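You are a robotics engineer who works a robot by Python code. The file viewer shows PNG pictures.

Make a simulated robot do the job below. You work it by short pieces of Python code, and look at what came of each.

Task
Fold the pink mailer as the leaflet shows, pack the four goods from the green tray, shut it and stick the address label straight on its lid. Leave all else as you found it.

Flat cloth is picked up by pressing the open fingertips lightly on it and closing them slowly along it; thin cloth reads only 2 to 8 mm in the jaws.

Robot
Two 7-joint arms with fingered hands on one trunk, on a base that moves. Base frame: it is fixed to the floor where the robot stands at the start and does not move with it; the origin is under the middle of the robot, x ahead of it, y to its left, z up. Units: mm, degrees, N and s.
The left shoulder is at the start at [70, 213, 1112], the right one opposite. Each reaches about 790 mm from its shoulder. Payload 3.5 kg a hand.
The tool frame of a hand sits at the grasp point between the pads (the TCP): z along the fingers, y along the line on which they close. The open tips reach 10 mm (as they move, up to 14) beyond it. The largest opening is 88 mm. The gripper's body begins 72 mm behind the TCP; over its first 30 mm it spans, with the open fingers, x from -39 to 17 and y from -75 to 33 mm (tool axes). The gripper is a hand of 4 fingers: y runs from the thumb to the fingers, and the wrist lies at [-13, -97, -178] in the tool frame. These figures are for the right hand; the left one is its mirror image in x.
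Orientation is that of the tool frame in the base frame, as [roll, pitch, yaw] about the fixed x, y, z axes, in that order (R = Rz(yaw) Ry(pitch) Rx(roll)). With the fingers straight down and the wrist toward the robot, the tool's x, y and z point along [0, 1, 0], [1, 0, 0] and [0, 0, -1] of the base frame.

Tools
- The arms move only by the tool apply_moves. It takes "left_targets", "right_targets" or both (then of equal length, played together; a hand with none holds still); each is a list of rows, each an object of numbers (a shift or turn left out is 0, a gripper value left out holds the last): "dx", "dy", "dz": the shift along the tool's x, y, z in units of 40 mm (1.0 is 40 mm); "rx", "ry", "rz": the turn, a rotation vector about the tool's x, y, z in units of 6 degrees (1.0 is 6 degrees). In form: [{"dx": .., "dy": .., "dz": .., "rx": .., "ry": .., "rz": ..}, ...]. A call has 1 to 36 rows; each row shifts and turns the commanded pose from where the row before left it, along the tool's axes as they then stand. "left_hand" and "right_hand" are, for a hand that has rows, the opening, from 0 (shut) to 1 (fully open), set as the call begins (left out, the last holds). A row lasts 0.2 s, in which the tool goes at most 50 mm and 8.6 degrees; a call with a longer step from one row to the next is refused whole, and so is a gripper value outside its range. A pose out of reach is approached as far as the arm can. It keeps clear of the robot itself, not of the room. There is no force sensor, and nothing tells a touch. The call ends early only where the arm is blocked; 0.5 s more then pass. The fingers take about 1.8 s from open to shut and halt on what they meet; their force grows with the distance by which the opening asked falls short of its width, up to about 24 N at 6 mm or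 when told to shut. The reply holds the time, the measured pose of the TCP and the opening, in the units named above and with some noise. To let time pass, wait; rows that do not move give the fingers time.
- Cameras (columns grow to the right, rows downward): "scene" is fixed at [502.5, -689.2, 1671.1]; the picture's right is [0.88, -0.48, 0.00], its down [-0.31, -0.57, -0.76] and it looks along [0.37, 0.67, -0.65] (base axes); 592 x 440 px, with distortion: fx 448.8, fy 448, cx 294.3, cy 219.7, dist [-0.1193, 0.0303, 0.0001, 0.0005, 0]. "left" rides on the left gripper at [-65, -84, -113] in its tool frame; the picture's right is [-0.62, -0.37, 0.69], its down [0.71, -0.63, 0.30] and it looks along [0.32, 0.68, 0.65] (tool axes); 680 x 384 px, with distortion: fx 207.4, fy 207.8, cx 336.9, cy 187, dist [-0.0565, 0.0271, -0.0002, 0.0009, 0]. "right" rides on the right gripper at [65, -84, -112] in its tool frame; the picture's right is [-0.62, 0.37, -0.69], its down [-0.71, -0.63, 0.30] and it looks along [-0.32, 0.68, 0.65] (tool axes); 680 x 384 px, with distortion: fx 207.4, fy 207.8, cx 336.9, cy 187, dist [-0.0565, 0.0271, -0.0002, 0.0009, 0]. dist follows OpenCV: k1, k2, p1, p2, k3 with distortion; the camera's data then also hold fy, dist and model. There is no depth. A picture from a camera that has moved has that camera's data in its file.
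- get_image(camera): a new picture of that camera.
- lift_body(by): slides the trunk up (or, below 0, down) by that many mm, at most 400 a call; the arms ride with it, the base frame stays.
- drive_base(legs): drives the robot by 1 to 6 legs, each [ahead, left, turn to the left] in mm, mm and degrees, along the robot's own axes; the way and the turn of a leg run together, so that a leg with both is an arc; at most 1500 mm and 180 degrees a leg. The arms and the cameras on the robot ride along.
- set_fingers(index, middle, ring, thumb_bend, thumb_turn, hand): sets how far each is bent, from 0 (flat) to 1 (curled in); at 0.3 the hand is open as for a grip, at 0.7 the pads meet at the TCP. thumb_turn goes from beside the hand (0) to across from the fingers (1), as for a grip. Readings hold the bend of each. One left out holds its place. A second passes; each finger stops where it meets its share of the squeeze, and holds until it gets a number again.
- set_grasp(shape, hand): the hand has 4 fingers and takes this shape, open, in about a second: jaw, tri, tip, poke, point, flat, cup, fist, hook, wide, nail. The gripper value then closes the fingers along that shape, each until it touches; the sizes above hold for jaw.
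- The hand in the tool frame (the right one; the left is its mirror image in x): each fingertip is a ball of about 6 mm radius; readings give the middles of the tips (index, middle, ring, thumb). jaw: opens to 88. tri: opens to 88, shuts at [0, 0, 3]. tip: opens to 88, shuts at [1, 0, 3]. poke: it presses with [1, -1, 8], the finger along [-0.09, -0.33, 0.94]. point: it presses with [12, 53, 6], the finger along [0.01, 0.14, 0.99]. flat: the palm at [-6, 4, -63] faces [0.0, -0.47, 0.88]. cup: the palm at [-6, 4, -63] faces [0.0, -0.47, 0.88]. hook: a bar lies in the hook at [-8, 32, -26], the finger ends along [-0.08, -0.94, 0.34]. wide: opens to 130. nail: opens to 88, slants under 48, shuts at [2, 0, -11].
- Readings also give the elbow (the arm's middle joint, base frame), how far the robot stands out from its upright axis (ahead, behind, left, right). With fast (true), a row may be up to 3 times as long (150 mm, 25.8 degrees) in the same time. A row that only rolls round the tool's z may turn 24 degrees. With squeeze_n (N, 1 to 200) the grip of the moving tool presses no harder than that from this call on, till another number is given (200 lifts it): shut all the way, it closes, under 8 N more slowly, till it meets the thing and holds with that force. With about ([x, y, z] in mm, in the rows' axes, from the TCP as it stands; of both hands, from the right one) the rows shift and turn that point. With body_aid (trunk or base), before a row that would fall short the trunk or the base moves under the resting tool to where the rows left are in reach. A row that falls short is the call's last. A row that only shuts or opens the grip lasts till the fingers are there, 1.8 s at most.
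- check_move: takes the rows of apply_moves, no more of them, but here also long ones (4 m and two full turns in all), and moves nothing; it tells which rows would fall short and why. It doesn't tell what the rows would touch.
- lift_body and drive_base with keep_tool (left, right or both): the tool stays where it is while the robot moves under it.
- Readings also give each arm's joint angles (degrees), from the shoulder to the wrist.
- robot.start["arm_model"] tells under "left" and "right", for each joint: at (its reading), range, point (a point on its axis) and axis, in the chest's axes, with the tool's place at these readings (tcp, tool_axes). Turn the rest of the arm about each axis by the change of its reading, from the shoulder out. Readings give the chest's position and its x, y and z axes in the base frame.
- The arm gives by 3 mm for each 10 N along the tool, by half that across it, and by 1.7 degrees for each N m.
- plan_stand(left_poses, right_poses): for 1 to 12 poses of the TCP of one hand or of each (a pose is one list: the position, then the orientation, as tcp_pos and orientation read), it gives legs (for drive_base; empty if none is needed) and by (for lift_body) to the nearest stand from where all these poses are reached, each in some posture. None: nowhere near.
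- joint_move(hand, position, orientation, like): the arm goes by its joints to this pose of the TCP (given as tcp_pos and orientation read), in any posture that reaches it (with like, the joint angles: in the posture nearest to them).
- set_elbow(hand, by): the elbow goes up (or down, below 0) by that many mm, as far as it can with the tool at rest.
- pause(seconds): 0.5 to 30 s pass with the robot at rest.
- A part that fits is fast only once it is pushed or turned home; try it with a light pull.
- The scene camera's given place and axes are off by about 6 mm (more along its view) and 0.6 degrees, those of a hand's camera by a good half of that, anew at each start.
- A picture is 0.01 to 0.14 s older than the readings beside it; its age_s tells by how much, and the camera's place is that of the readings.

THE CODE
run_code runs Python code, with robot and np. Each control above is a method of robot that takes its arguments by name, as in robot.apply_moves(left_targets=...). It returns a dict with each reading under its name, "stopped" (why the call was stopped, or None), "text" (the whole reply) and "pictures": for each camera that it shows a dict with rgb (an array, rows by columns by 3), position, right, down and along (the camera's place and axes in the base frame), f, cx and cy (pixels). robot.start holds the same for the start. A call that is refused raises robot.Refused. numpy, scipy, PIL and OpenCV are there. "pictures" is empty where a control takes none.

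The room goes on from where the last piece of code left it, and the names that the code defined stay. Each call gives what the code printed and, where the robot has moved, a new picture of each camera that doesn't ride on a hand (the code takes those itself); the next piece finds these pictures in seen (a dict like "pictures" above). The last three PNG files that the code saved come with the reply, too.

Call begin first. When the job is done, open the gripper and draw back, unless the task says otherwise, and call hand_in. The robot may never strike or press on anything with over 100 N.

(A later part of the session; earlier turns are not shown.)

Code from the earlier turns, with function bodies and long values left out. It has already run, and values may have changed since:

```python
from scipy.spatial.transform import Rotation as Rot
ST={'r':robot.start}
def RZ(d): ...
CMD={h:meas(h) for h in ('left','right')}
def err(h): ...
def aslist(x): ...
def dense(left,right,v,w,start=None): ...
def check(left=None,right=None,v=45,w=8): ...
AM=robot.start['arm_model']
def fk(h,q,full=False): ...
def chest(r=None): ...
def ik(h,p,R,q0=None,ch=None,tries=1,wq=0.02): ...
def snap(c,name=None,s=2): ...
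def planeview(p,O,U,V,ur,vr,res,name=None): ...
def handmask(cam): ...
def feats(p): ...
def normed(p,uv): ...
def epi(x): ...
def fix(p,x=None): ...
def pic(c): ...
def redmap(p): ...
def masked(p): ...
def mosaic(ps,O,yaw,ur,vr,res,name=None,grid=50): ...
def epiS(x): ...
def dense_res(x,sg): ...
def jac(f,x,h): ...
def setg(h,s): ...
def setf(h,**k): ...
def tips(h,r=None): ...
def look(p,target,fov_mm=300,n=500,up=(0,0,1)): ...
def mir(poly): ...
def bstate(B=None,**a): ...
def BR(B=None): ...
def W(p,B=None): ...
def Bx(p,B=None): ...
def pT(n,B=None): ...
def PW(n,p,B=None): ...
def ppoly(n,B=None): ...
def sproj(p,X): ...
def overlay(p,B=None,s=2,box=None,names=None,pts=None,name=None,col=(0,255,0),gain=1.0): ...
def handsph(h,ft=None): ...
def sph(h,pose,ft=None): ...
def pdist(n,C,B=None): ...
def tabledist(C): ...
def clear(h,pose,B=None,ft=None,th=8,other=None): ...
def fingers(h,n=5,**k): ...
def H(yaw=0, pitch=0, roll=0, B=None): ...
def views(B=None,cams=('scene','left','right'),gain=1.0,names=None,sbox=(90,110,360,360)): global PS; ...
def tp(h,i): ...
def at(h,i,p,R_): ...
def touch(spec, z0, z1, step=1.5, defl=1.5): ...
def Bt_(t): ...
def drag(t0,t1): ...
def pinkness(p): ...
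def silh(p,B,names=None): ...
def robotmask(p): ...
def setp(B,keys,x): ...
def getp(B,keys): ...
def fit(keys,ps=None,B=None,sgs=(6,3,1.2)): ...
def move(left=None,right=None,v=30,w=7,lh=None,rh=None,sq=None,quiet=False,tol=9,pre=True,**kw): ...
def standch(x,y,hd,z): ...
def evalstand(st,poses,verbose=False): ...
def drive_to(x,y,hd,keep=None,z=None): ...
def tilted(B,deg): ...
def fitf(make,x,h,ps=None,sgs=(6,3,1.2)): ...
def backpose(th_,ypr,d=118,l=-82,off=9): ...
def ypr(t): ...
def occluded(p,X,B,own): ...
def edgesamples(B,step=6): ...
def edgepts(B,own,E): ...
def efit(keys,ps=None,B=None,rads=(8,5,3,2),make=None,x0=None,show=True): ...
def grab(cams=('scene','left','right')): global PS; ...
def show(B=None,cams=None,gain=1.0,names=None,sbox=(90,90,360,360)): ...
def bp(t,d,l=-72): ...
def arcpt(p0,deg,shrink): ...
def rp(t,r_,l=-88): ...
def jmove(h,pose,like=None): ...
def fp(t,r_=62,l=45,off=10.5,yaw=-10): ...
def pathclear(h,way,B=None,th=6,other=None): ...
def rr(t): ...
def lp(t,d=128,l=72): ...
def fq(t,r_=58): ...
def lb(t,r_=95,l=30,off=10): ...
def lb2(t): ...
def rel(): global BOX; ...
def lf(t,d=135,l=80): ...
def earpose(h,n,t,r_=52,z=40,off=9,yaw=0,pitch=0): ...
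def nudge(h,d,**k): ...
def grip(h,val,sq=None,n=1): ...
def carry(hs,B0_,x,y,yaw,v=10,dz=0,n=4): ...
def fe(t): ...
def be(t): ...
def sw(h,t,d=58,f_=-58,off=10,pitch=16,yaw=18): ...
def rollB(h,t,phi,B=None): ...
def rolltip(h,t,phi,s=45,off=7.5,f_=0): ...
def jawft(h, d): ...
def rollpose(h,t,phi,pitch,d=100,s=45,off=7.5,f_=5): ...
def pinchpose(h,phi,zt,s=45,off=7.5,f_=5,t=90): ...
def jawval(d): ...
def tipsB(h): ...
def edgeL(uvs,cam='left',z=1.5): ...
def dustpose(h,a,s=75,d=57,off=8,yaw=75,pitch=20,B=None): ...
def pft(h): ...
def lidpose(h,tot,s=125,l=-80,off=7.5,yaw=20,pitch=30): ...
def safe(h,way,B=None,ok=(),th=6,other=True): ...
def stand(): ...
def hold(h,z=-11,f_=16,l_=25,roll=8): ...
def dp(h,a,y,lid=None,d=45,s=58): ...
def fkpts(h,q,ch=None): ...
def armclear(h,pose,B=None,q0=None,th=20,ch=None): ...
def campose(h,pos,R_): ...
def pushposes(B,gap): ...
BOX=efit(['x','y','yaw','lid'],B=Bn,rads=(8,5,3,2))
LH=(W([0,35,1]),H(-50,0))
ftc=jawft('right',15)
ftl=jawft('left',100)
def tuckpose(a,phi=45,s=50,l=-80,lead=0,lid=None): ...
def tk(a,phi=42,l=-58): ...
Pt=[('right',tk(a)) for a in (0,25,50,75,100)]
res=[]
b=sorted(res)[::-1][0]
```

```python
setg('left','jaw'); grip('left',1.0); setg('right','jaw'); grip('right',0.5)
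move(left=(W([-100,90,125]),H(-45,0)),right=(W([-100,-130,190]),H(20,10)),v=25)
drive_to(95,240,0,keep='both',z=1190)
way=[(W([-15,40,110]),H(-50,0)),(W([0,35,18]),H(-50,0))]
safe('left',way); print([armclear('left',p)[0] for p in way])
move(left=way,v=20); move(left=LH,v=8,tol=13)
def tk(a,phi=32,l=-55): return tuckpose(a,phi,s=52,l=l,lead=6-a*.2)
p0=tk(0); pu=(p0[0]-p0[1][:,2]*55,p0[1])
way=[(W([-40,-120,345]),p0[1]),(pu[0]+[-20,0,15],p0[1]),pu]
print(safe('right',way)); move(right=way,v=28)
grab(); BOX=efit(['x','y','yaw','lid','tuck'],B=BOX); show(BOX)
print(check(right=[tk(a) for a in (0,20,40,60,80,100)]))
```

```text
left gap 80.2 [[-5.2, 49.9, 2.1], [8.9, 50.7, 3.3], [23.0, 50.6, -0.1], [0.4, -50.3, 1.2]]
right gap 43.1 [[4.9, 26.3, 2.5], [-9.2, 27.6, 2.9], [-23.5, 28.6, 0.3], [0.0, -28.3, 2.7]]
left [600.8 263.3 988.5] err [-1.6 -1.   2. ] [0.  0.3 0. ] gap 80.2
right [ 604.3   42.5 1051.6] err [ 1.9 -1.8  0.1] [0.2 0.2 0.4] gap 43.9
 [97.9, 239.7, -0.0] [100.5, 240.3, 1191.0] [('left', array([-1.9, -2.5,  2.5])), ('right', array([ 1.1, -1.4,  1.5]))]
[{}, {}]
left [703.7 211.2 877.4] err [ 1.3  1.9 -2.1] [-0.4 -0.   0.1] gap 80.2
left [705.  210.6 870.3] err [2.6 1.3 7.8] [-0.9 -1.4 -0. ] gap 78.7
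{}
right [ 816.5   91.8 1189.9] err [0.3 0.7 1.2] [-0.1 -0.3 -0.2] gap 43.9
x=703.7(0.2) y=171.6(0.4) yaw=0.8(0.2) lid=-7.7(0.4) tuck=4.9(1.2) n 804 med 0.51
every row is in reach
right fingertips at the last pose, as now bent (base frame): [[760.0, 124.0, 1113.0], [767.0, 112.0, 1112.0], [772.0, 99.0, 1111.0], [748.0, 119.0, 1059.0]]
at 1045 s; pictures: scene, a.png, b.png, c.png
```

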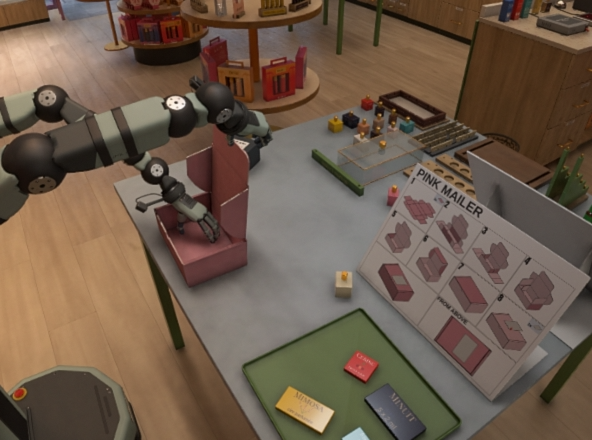

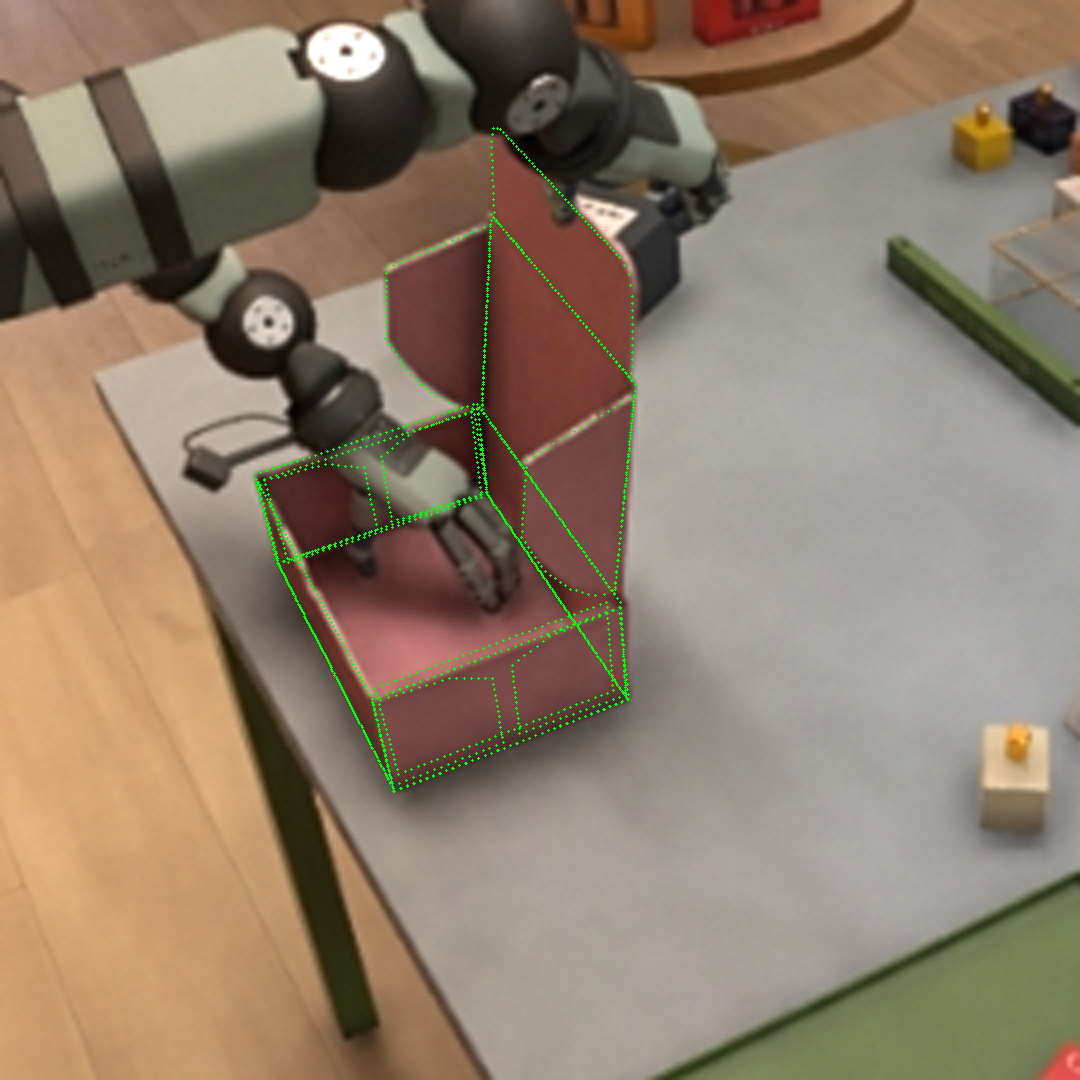

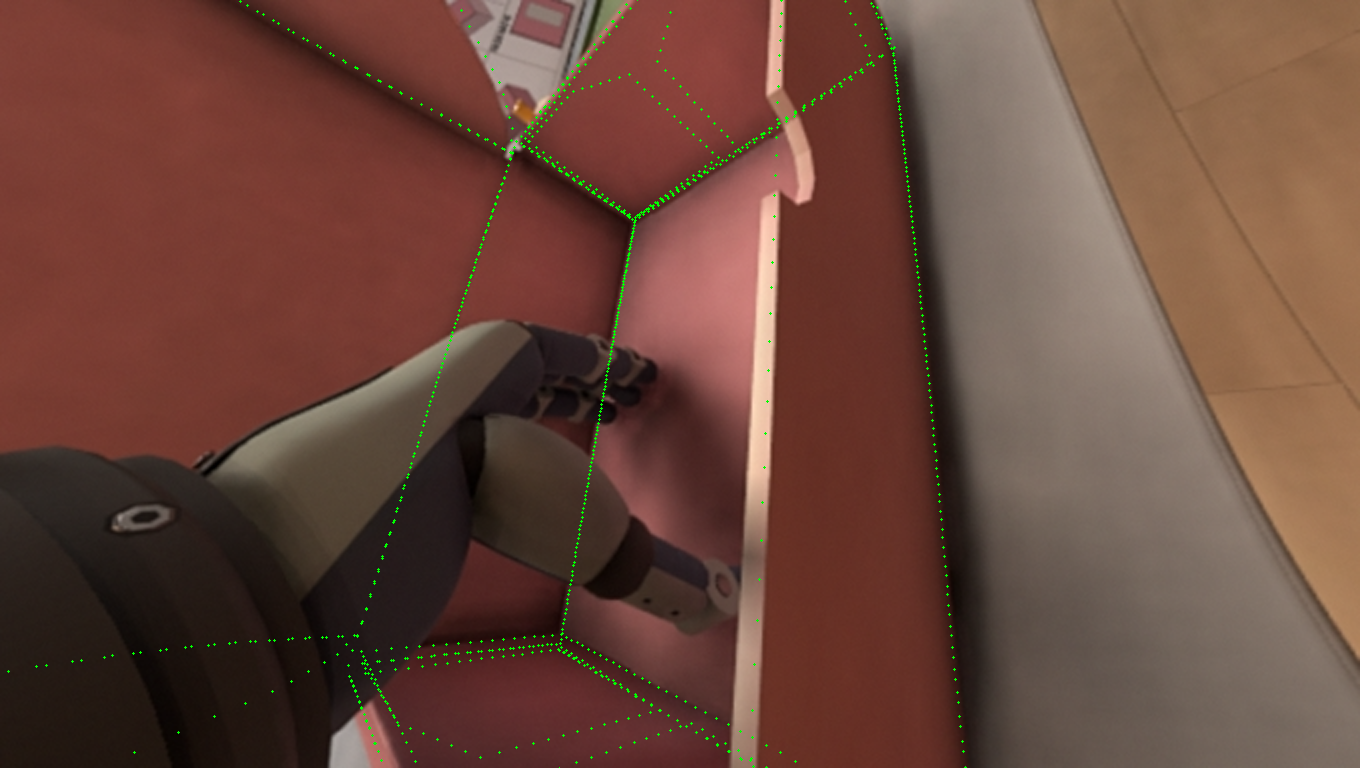

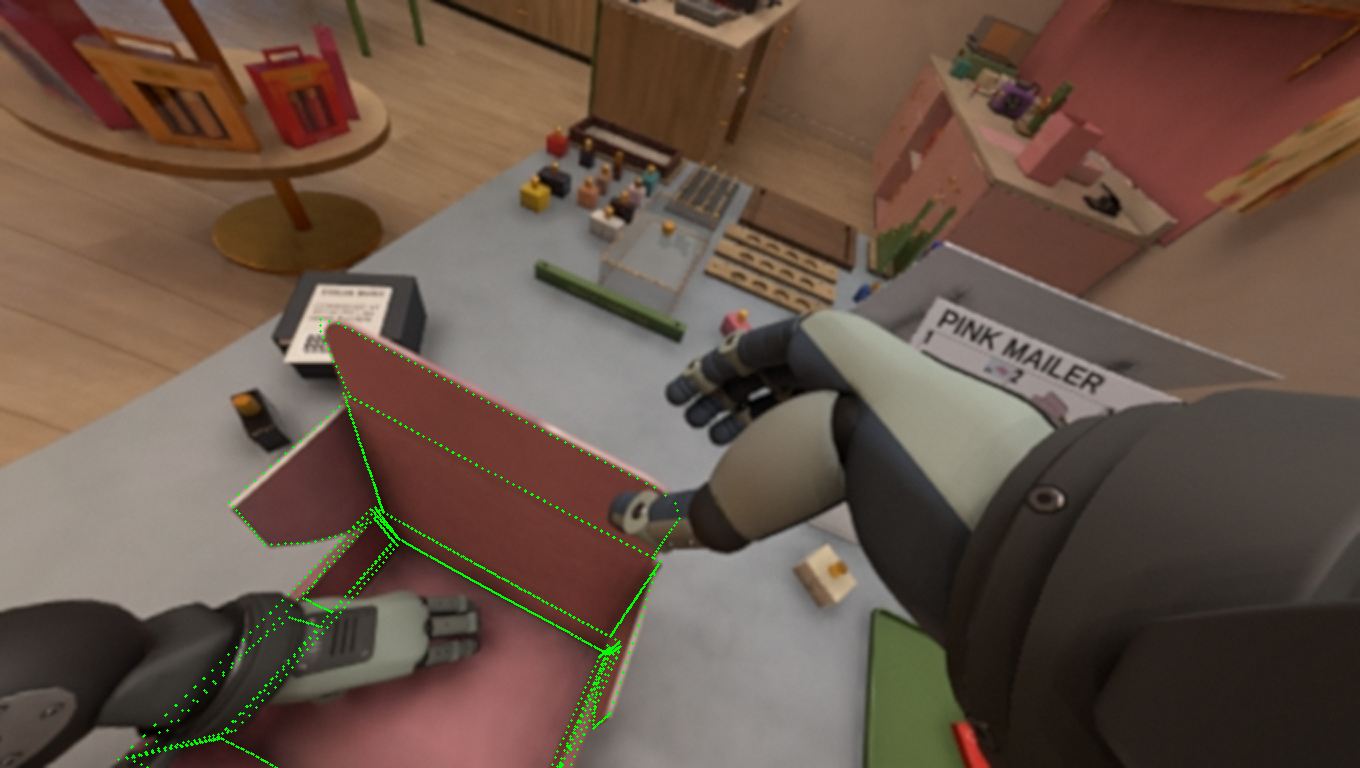

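```python
BOX=bstate(tuck=3)
safe('right',[tk(3)]); move(right=tk(3),v=12)
grip('right',0.0,sq=20,n=3)
move(right=[tk(a) for a in (10,18,26,35,45)],v=5,w=3)
grab(); B=efit(['x','y','yaw','lid','tuck'],B=bstate(tuck=38,lid=-5),rads=(12,8,5,3,2)); show(B)
```

```text
right [ 814.5  120.  1143. ] err [-0.9  0.9  0.9] [ 0.   0.1 -0.1] gap 43.9
right gap 0.0 [[3.4, 3.8, 3.4], [-8.3, 2.5, 2.5], [-22.6, 1.9, -0.7], [0.0, -6.7, 1.8]]
right [ 774.5  118.5 1139.6] err [-2.4 -0.1  7.3] [ 0.2 -0.8  0.1] gap 0.0
x=705.7(0.4) y=171.9(0.4) yaw=0.3(0.2) lid=2.0(0.3) tuck=731.5(0.9) n 632 med 0.51
at 1058 s; pictures: scene, a.png, b.png, c.png
```

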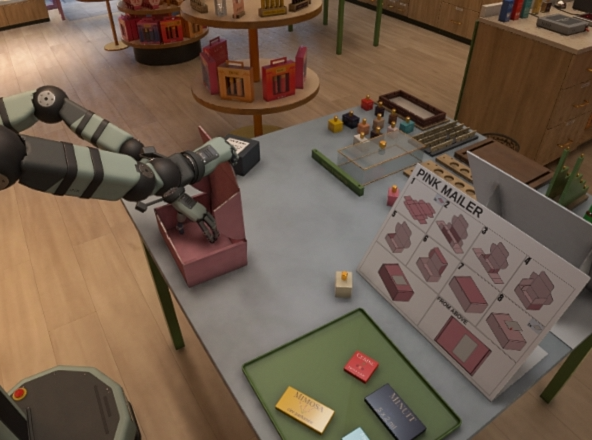

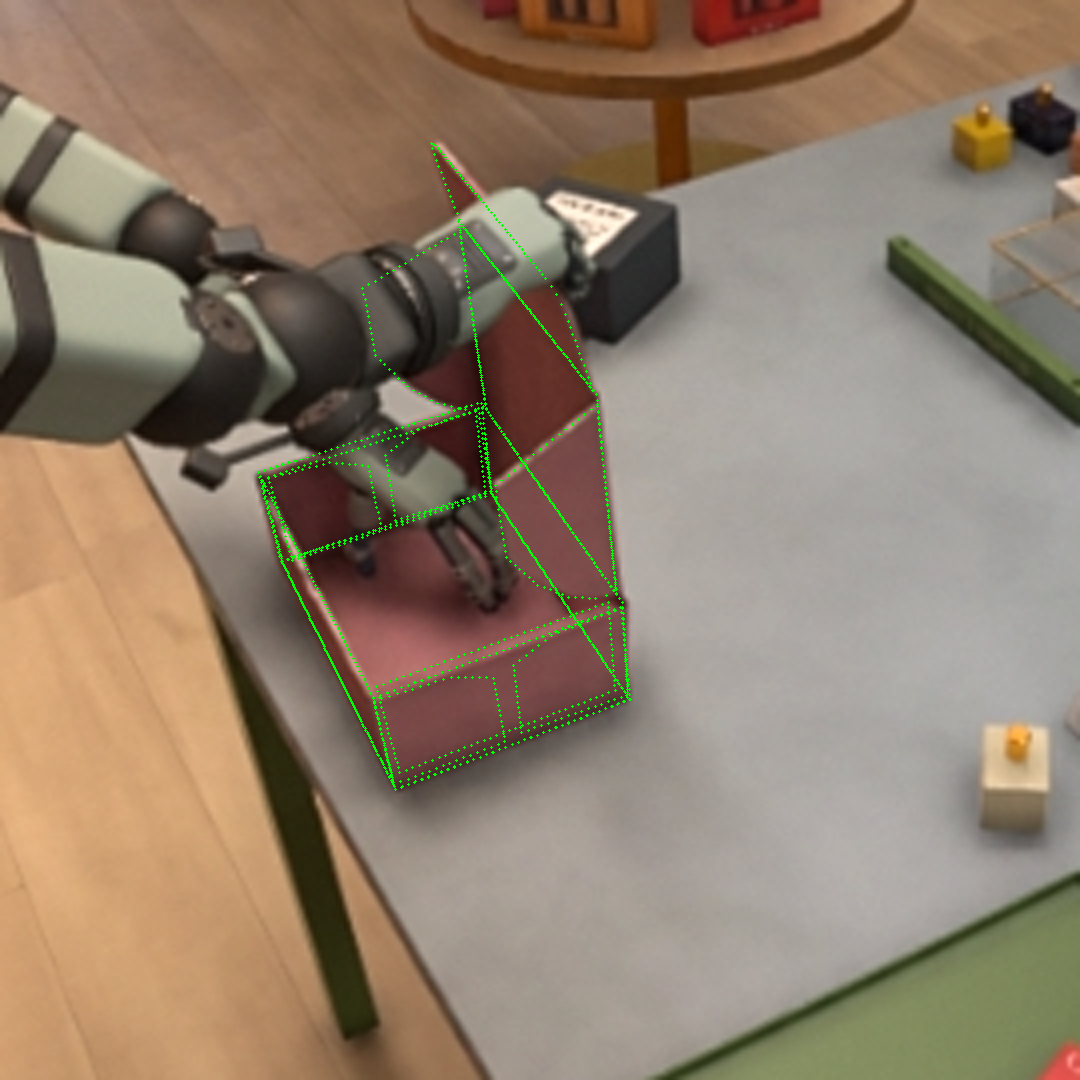

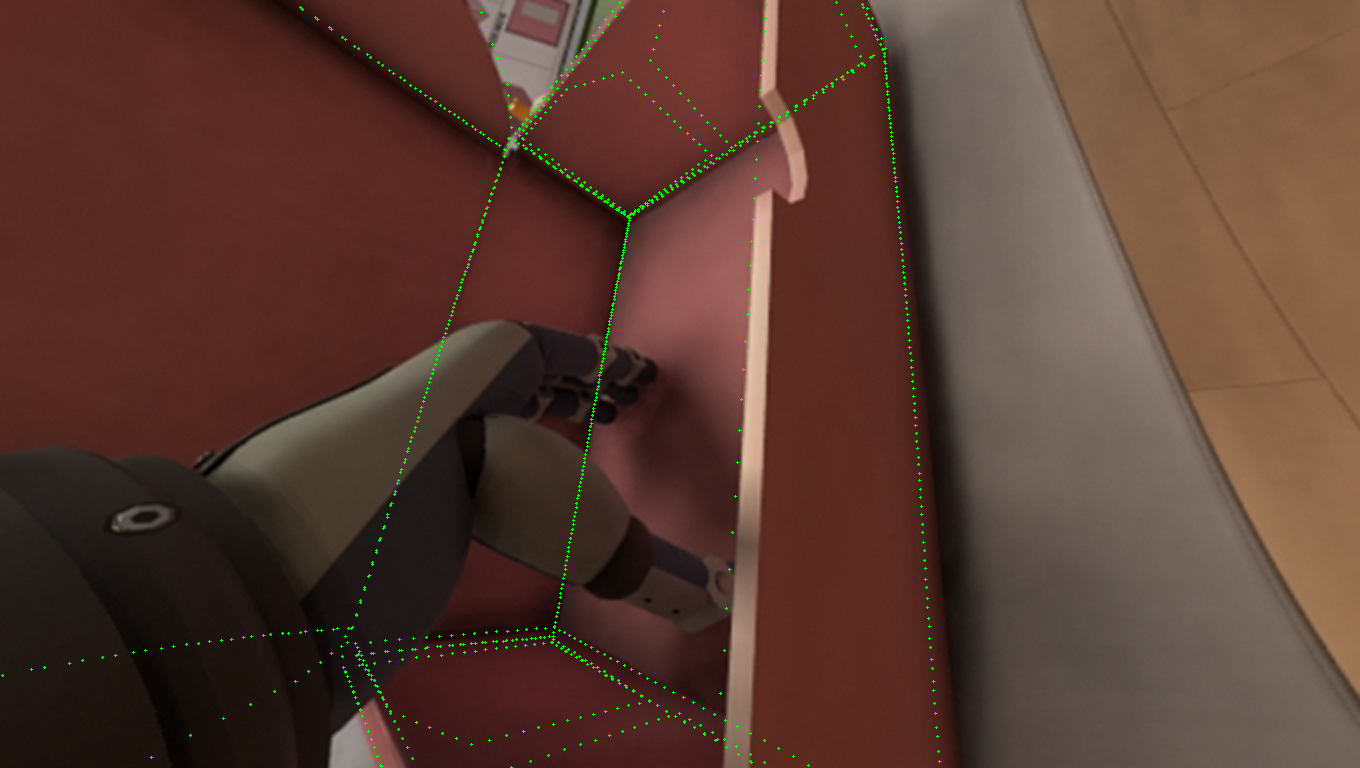

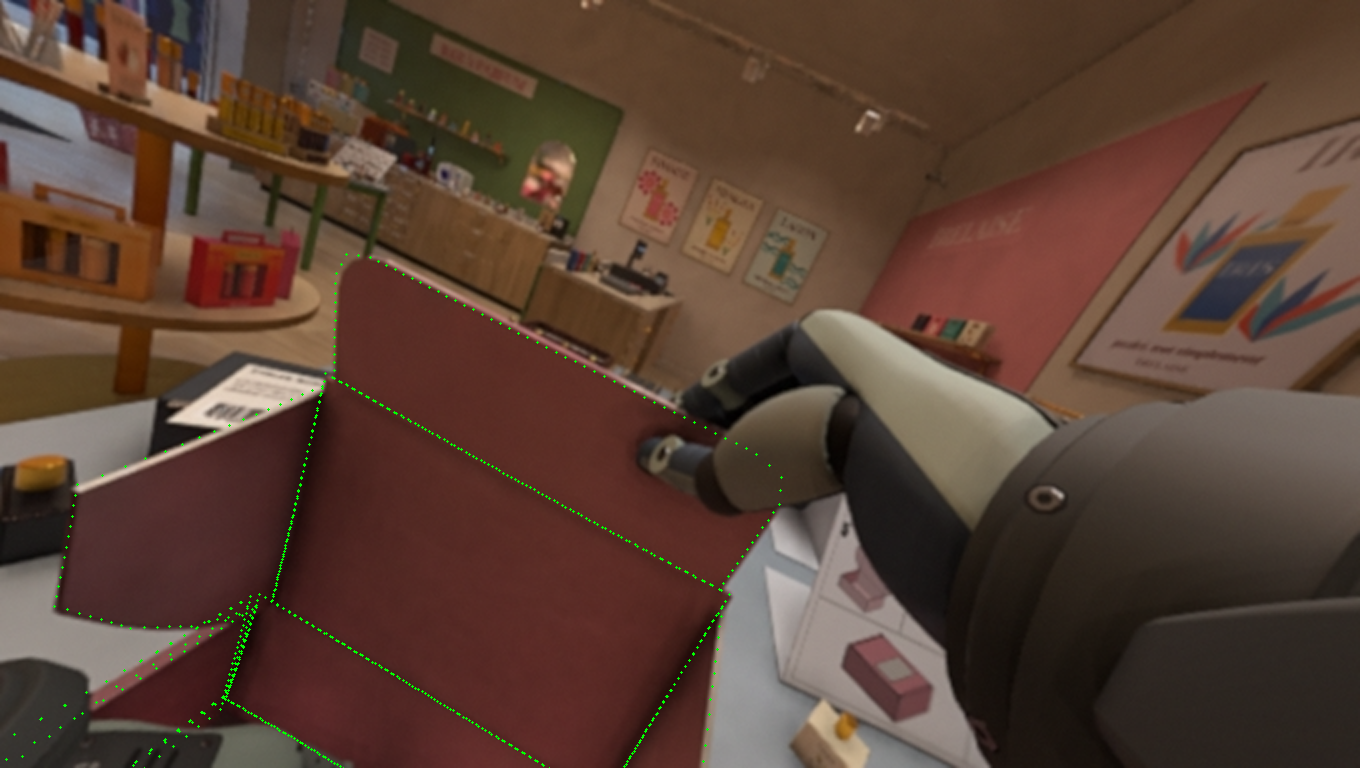

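```python
for a in (51,57,63):
    move(right=tk(a),v=3,w=3,tol=12)
    print(ST['r']['right_fingertips'])
grab(); B=efit(['x','y','yaw','lid','tuck'],B=bstate(tuck=45,lid=-4),rads=(12,8,5,3,2)); show(B)
```

```text
right [ 770.4  118.4 1137.7] err [-2.  -0.1  9. ] [ 0.3 -0.8  0.1] gap 0.0
[[5.5, 4.9, 4.2], [-9.7, 2.7, 2.9], [-23.0, 1.7, 0.5], [1.8, -5.1, 0.6]]
right [ 766.7  119.7 1135.5] err [-1.5  1.2 10.8] [ 0.4 -1.   0.1] gap 0.0
[[5.4, 5.9, 3.7], [-10.6, 3.9, 2.5], [-21.3, 3.2, -0.3], [1.4, -4.0, 0.5]]
right [ 761.7  118.7 1128.7] err [-2.8  0.3  8.4] [ 0.3 -0.9 -0.1] gap 0.0
[[5.4, 5.9, 3.7], [-8.1, 5.3, 3.2], [-23.0, 3.8, 0.0], [1.7, -3.3, 1.0]]
x=703.5(0.2) y=171.5(0.3) yaw=0.9(0.2) lid=-3.4(0.3) tuck=46.1(0.5) n 608 med 0.5
at 1066 s; pictures: scene, a.png, b.png, c.png
```

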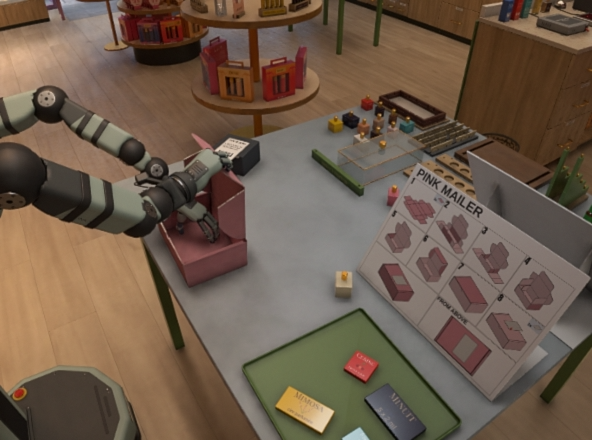

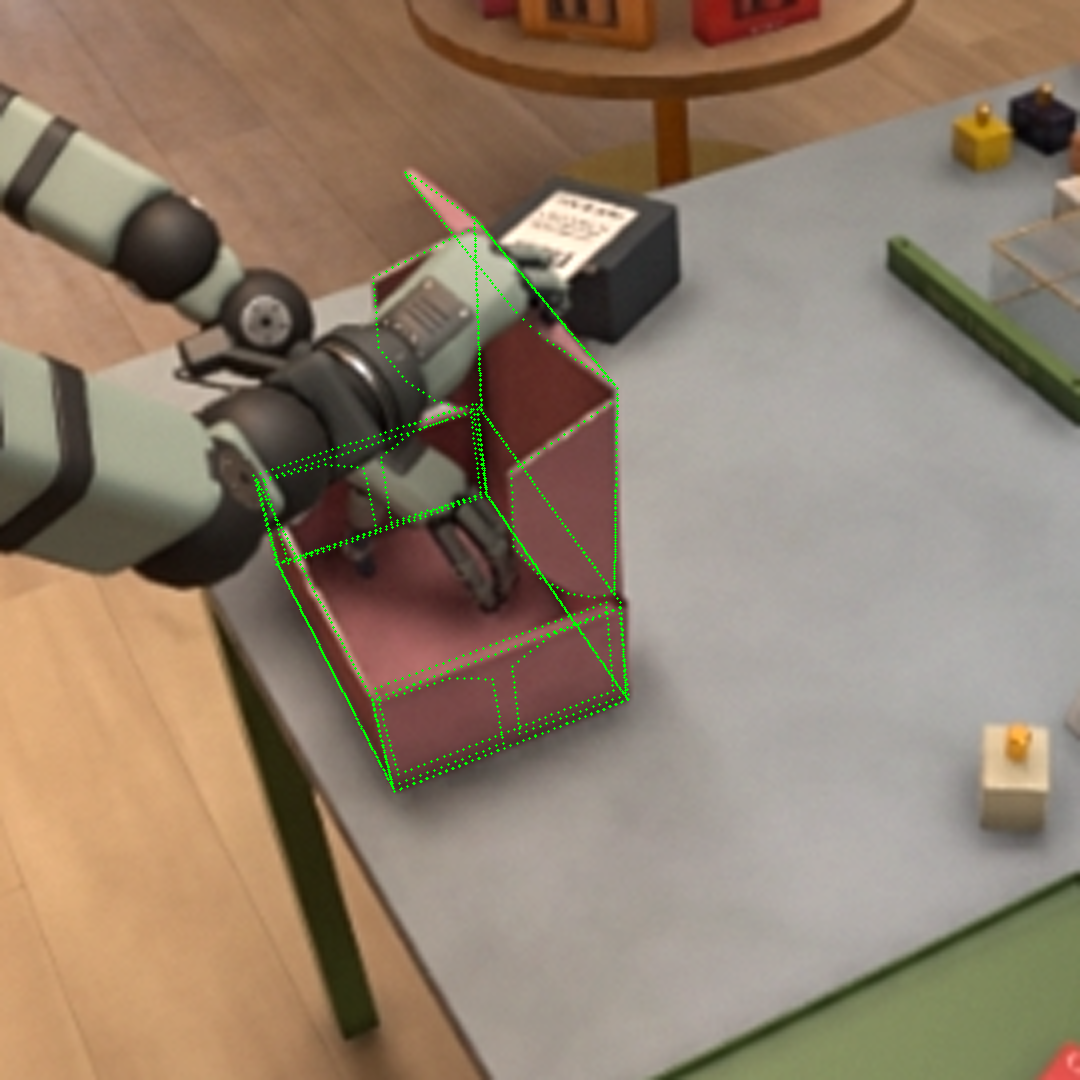

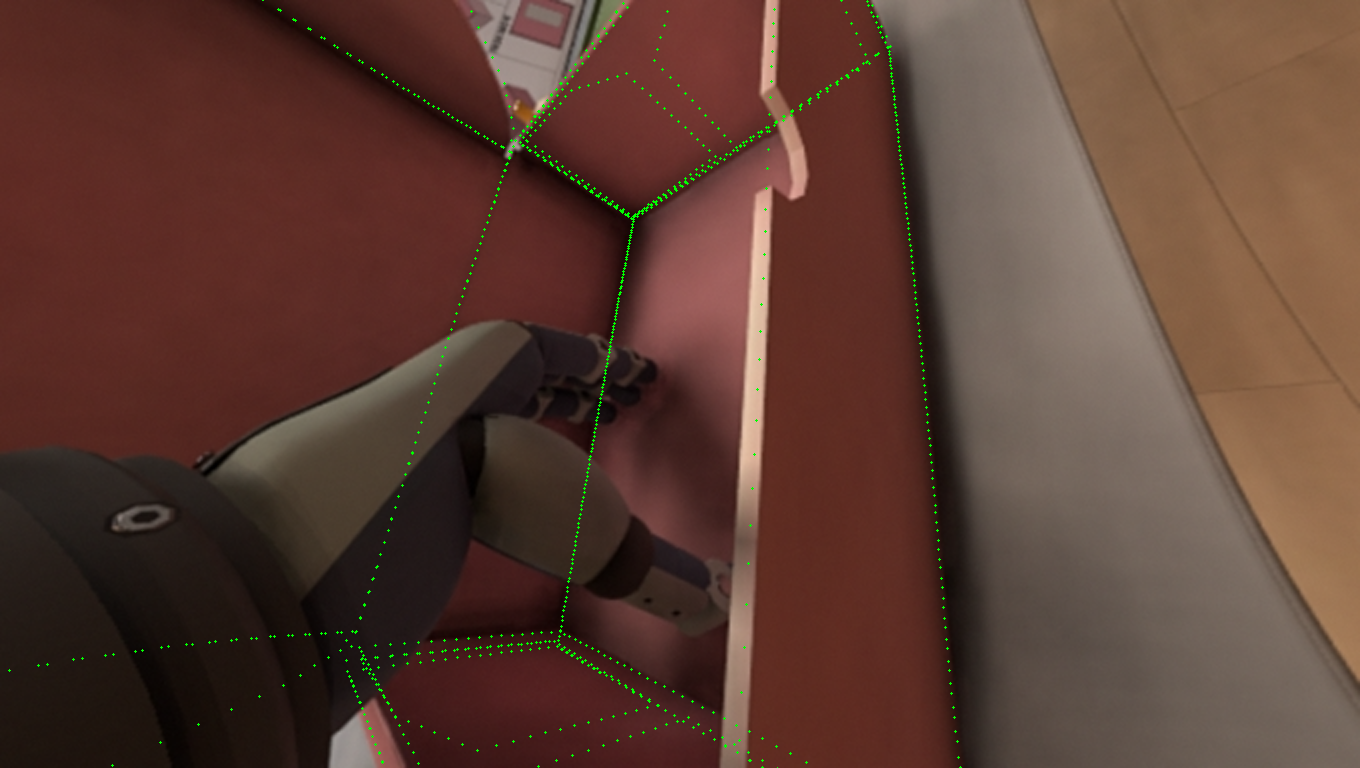

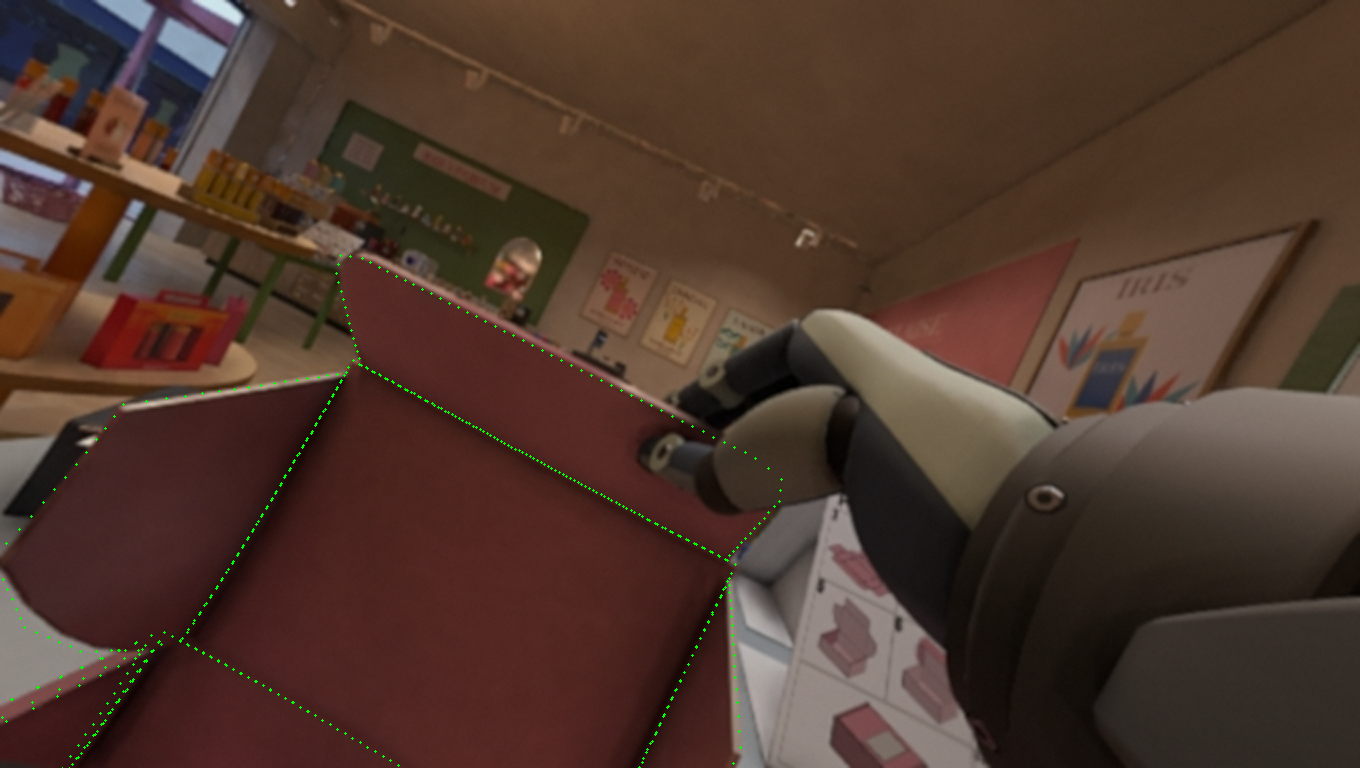

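```python
way=[tk(a) for a in (72,81,90,99)]
print(pathclear('right',way,bstate(tuck=90),other=(CMD['left'],None)))
for p in way: move(right=p,v=4,w=3,tol=12)
print(ST['r']['right_joint angles'])
grab(); B=efit(['x','y','yaw','lid','tuck'],B=bstate(tuck=90,lid=-6),rads=(12,8,5,3,2)); show(B)
```

```text
{'tuck': ('thumb', -7.1, 0.5)}
right [ 757.   118.6 1118.9] err [-2.8  0.3  5.9] [ 0.2 -0.6  0. ] gap 0.0
right [ 754.   119.  1109.5] err [-2.3  0.7  4.5] [ 0.2 -0.6 -0.4] gap 0.0
right [ 752.3  118.3 1100.3] err [-1.8  0.   3.7] [-0.  -0.3 -0.2] gap 0.0
right [ 753.   118.6 1088.3] err [-0.2  0.3  0.3] [ 0.  -0.9 -0.1] gap 0.0
[95.7, 25.8, 22.6, 78.1, -83.9, 33.9, -79.2]
x=703.8(0.2) y=172.4(0.3) yaw=1.0(0.1) lid=-7.9(0.3) tuck=97.7(0.4) n 538 med 0.49
at 1076 s; pictures: scene, a.png, b.png, c.png
```

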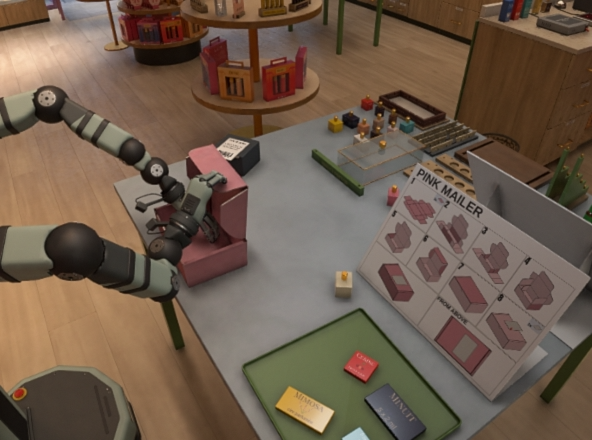

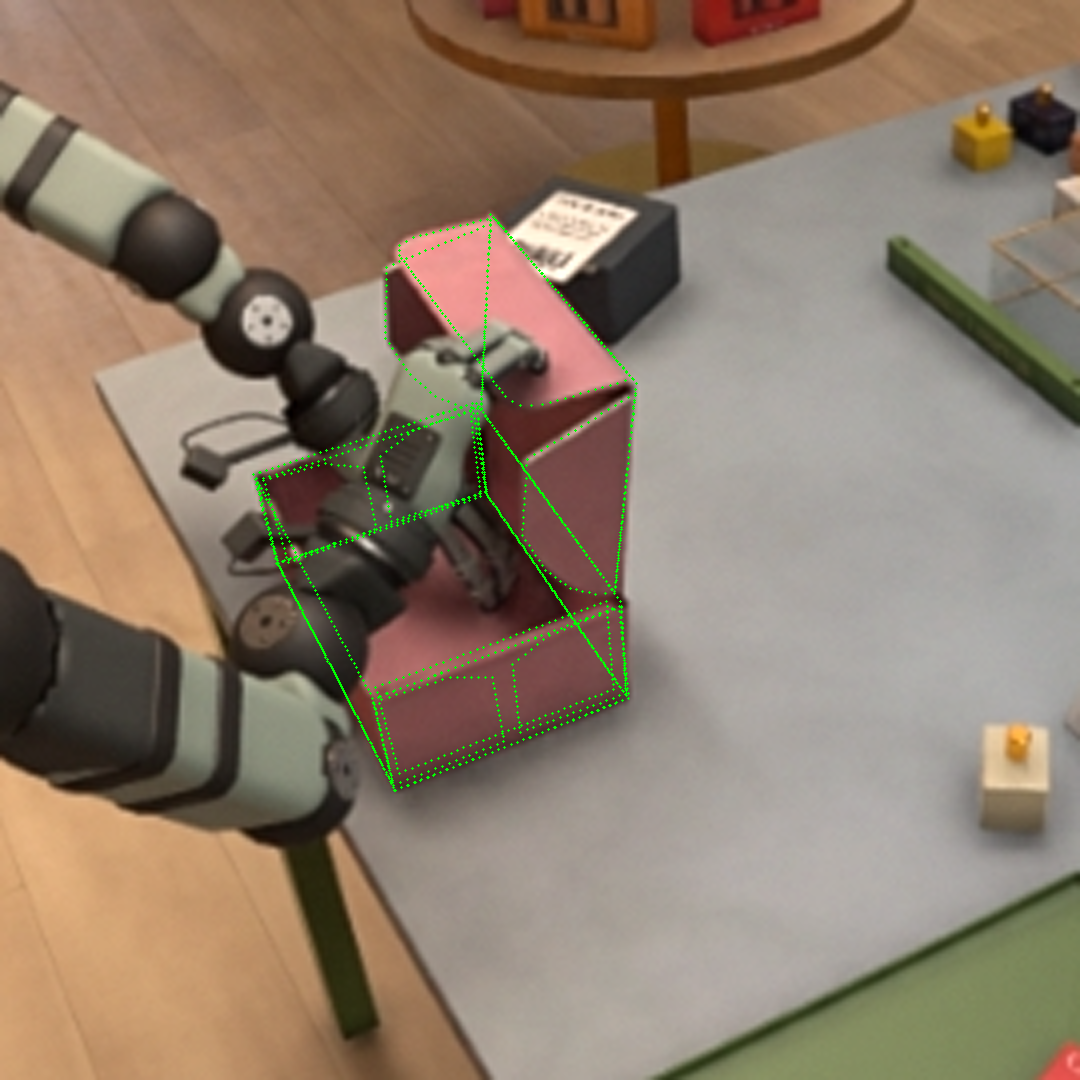

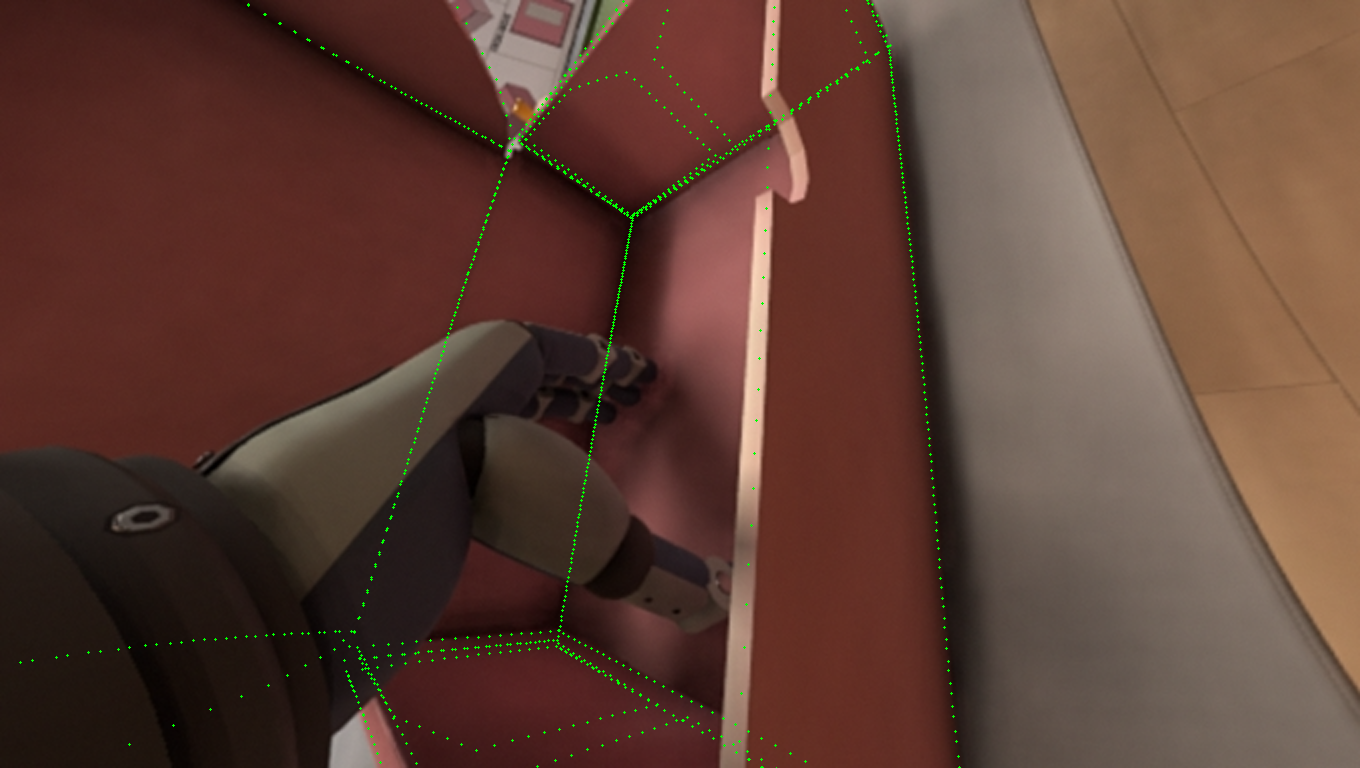

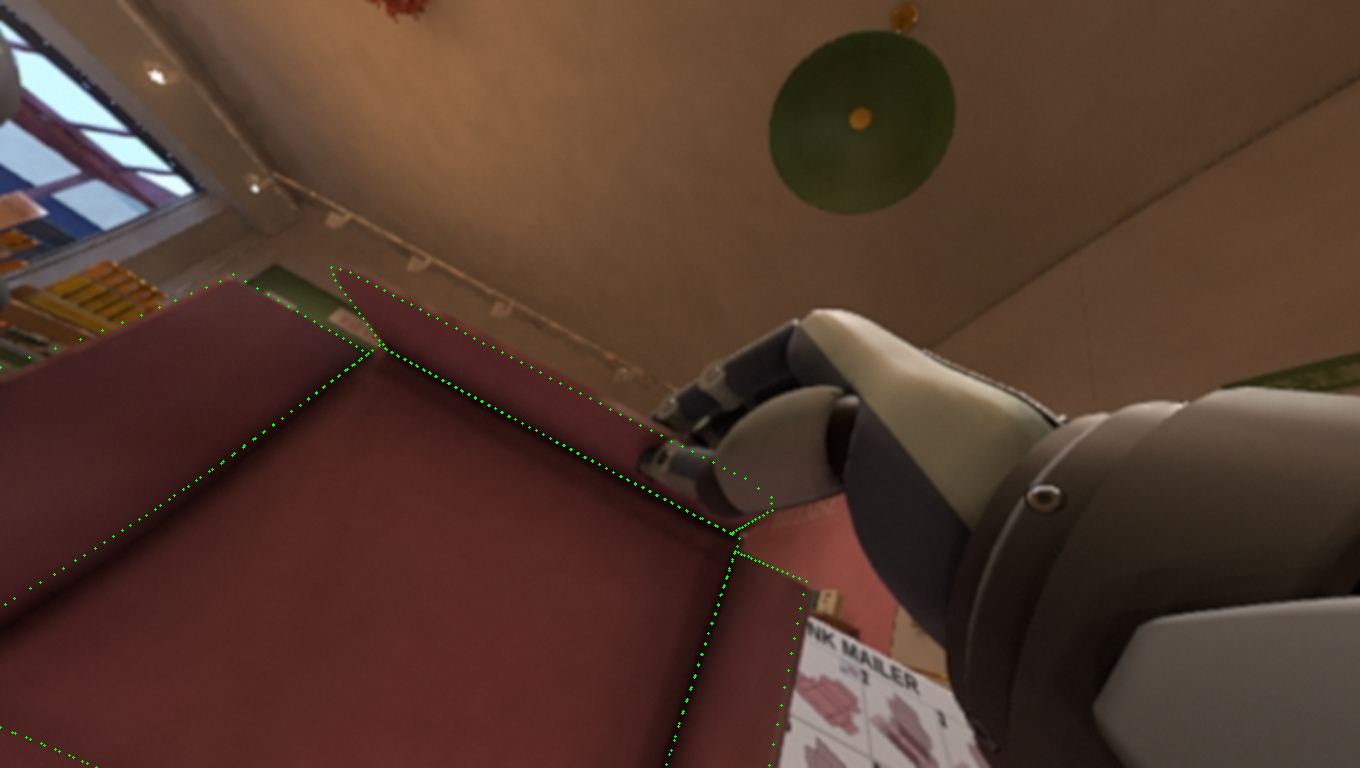

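```python
move(right=[tk(a) for a in (88,78,70)],v=6,w=4,tol=12)
grip('right',0.45,n=2)
p=CMD['right']; move(right=(p[0]-p[1][:,2]*60,p[1]),v=15)
way=[(W([-70,-140,230]),H(25,20))]; 
grab(); B=efit(['x','y','yaw','lid','tuck'],B=bstate(tuck=68,lid=-7),rads=(12,8,5,3,2)); BOX=B
safe('right',way); move(right=way,v=25)
grab(); B=efit(['x','y','yaw','lid','tuck'],B=BOX,rads=(5,3,2)); show(B)
```

```text
right [ 760.4  117.9 1115.1] err [-0.4 -0.5  0.5] [ 0.1 -0.4 -0.1] gap 0.0
right gap 39.0 [[5.1, 26.6, 2.9], [-9.1, 26.5, 3.3], [-22.7, 26.3, 1.3], [-0.4, -27.1, 2.9]]
right [ 720.3   85.  1144.7] err [-0.6 -1.  -1.1] [ 0.1 -0.2 -0.4] gap 39.0
x=703.6(0.2) y=171.7(0.4) yaw=0.7(0.1) lid=-7.5(0.3) tuck=72.2(0.5) n 673 med 0.51
right [ 635.2   30.2 1089. ] err [-0.4 -0.5 -2.5] [-0.  -0.2 -0.1] gap 39.0
x=703.9(0.3) y=170.6(0.3) yaw=0.7(0.2) lid=-7.1(0.4) tuck=72.1(0.7) n 966 med 0.51
at 1092 s; pictures: scene, a.png, b.png, c.png
```

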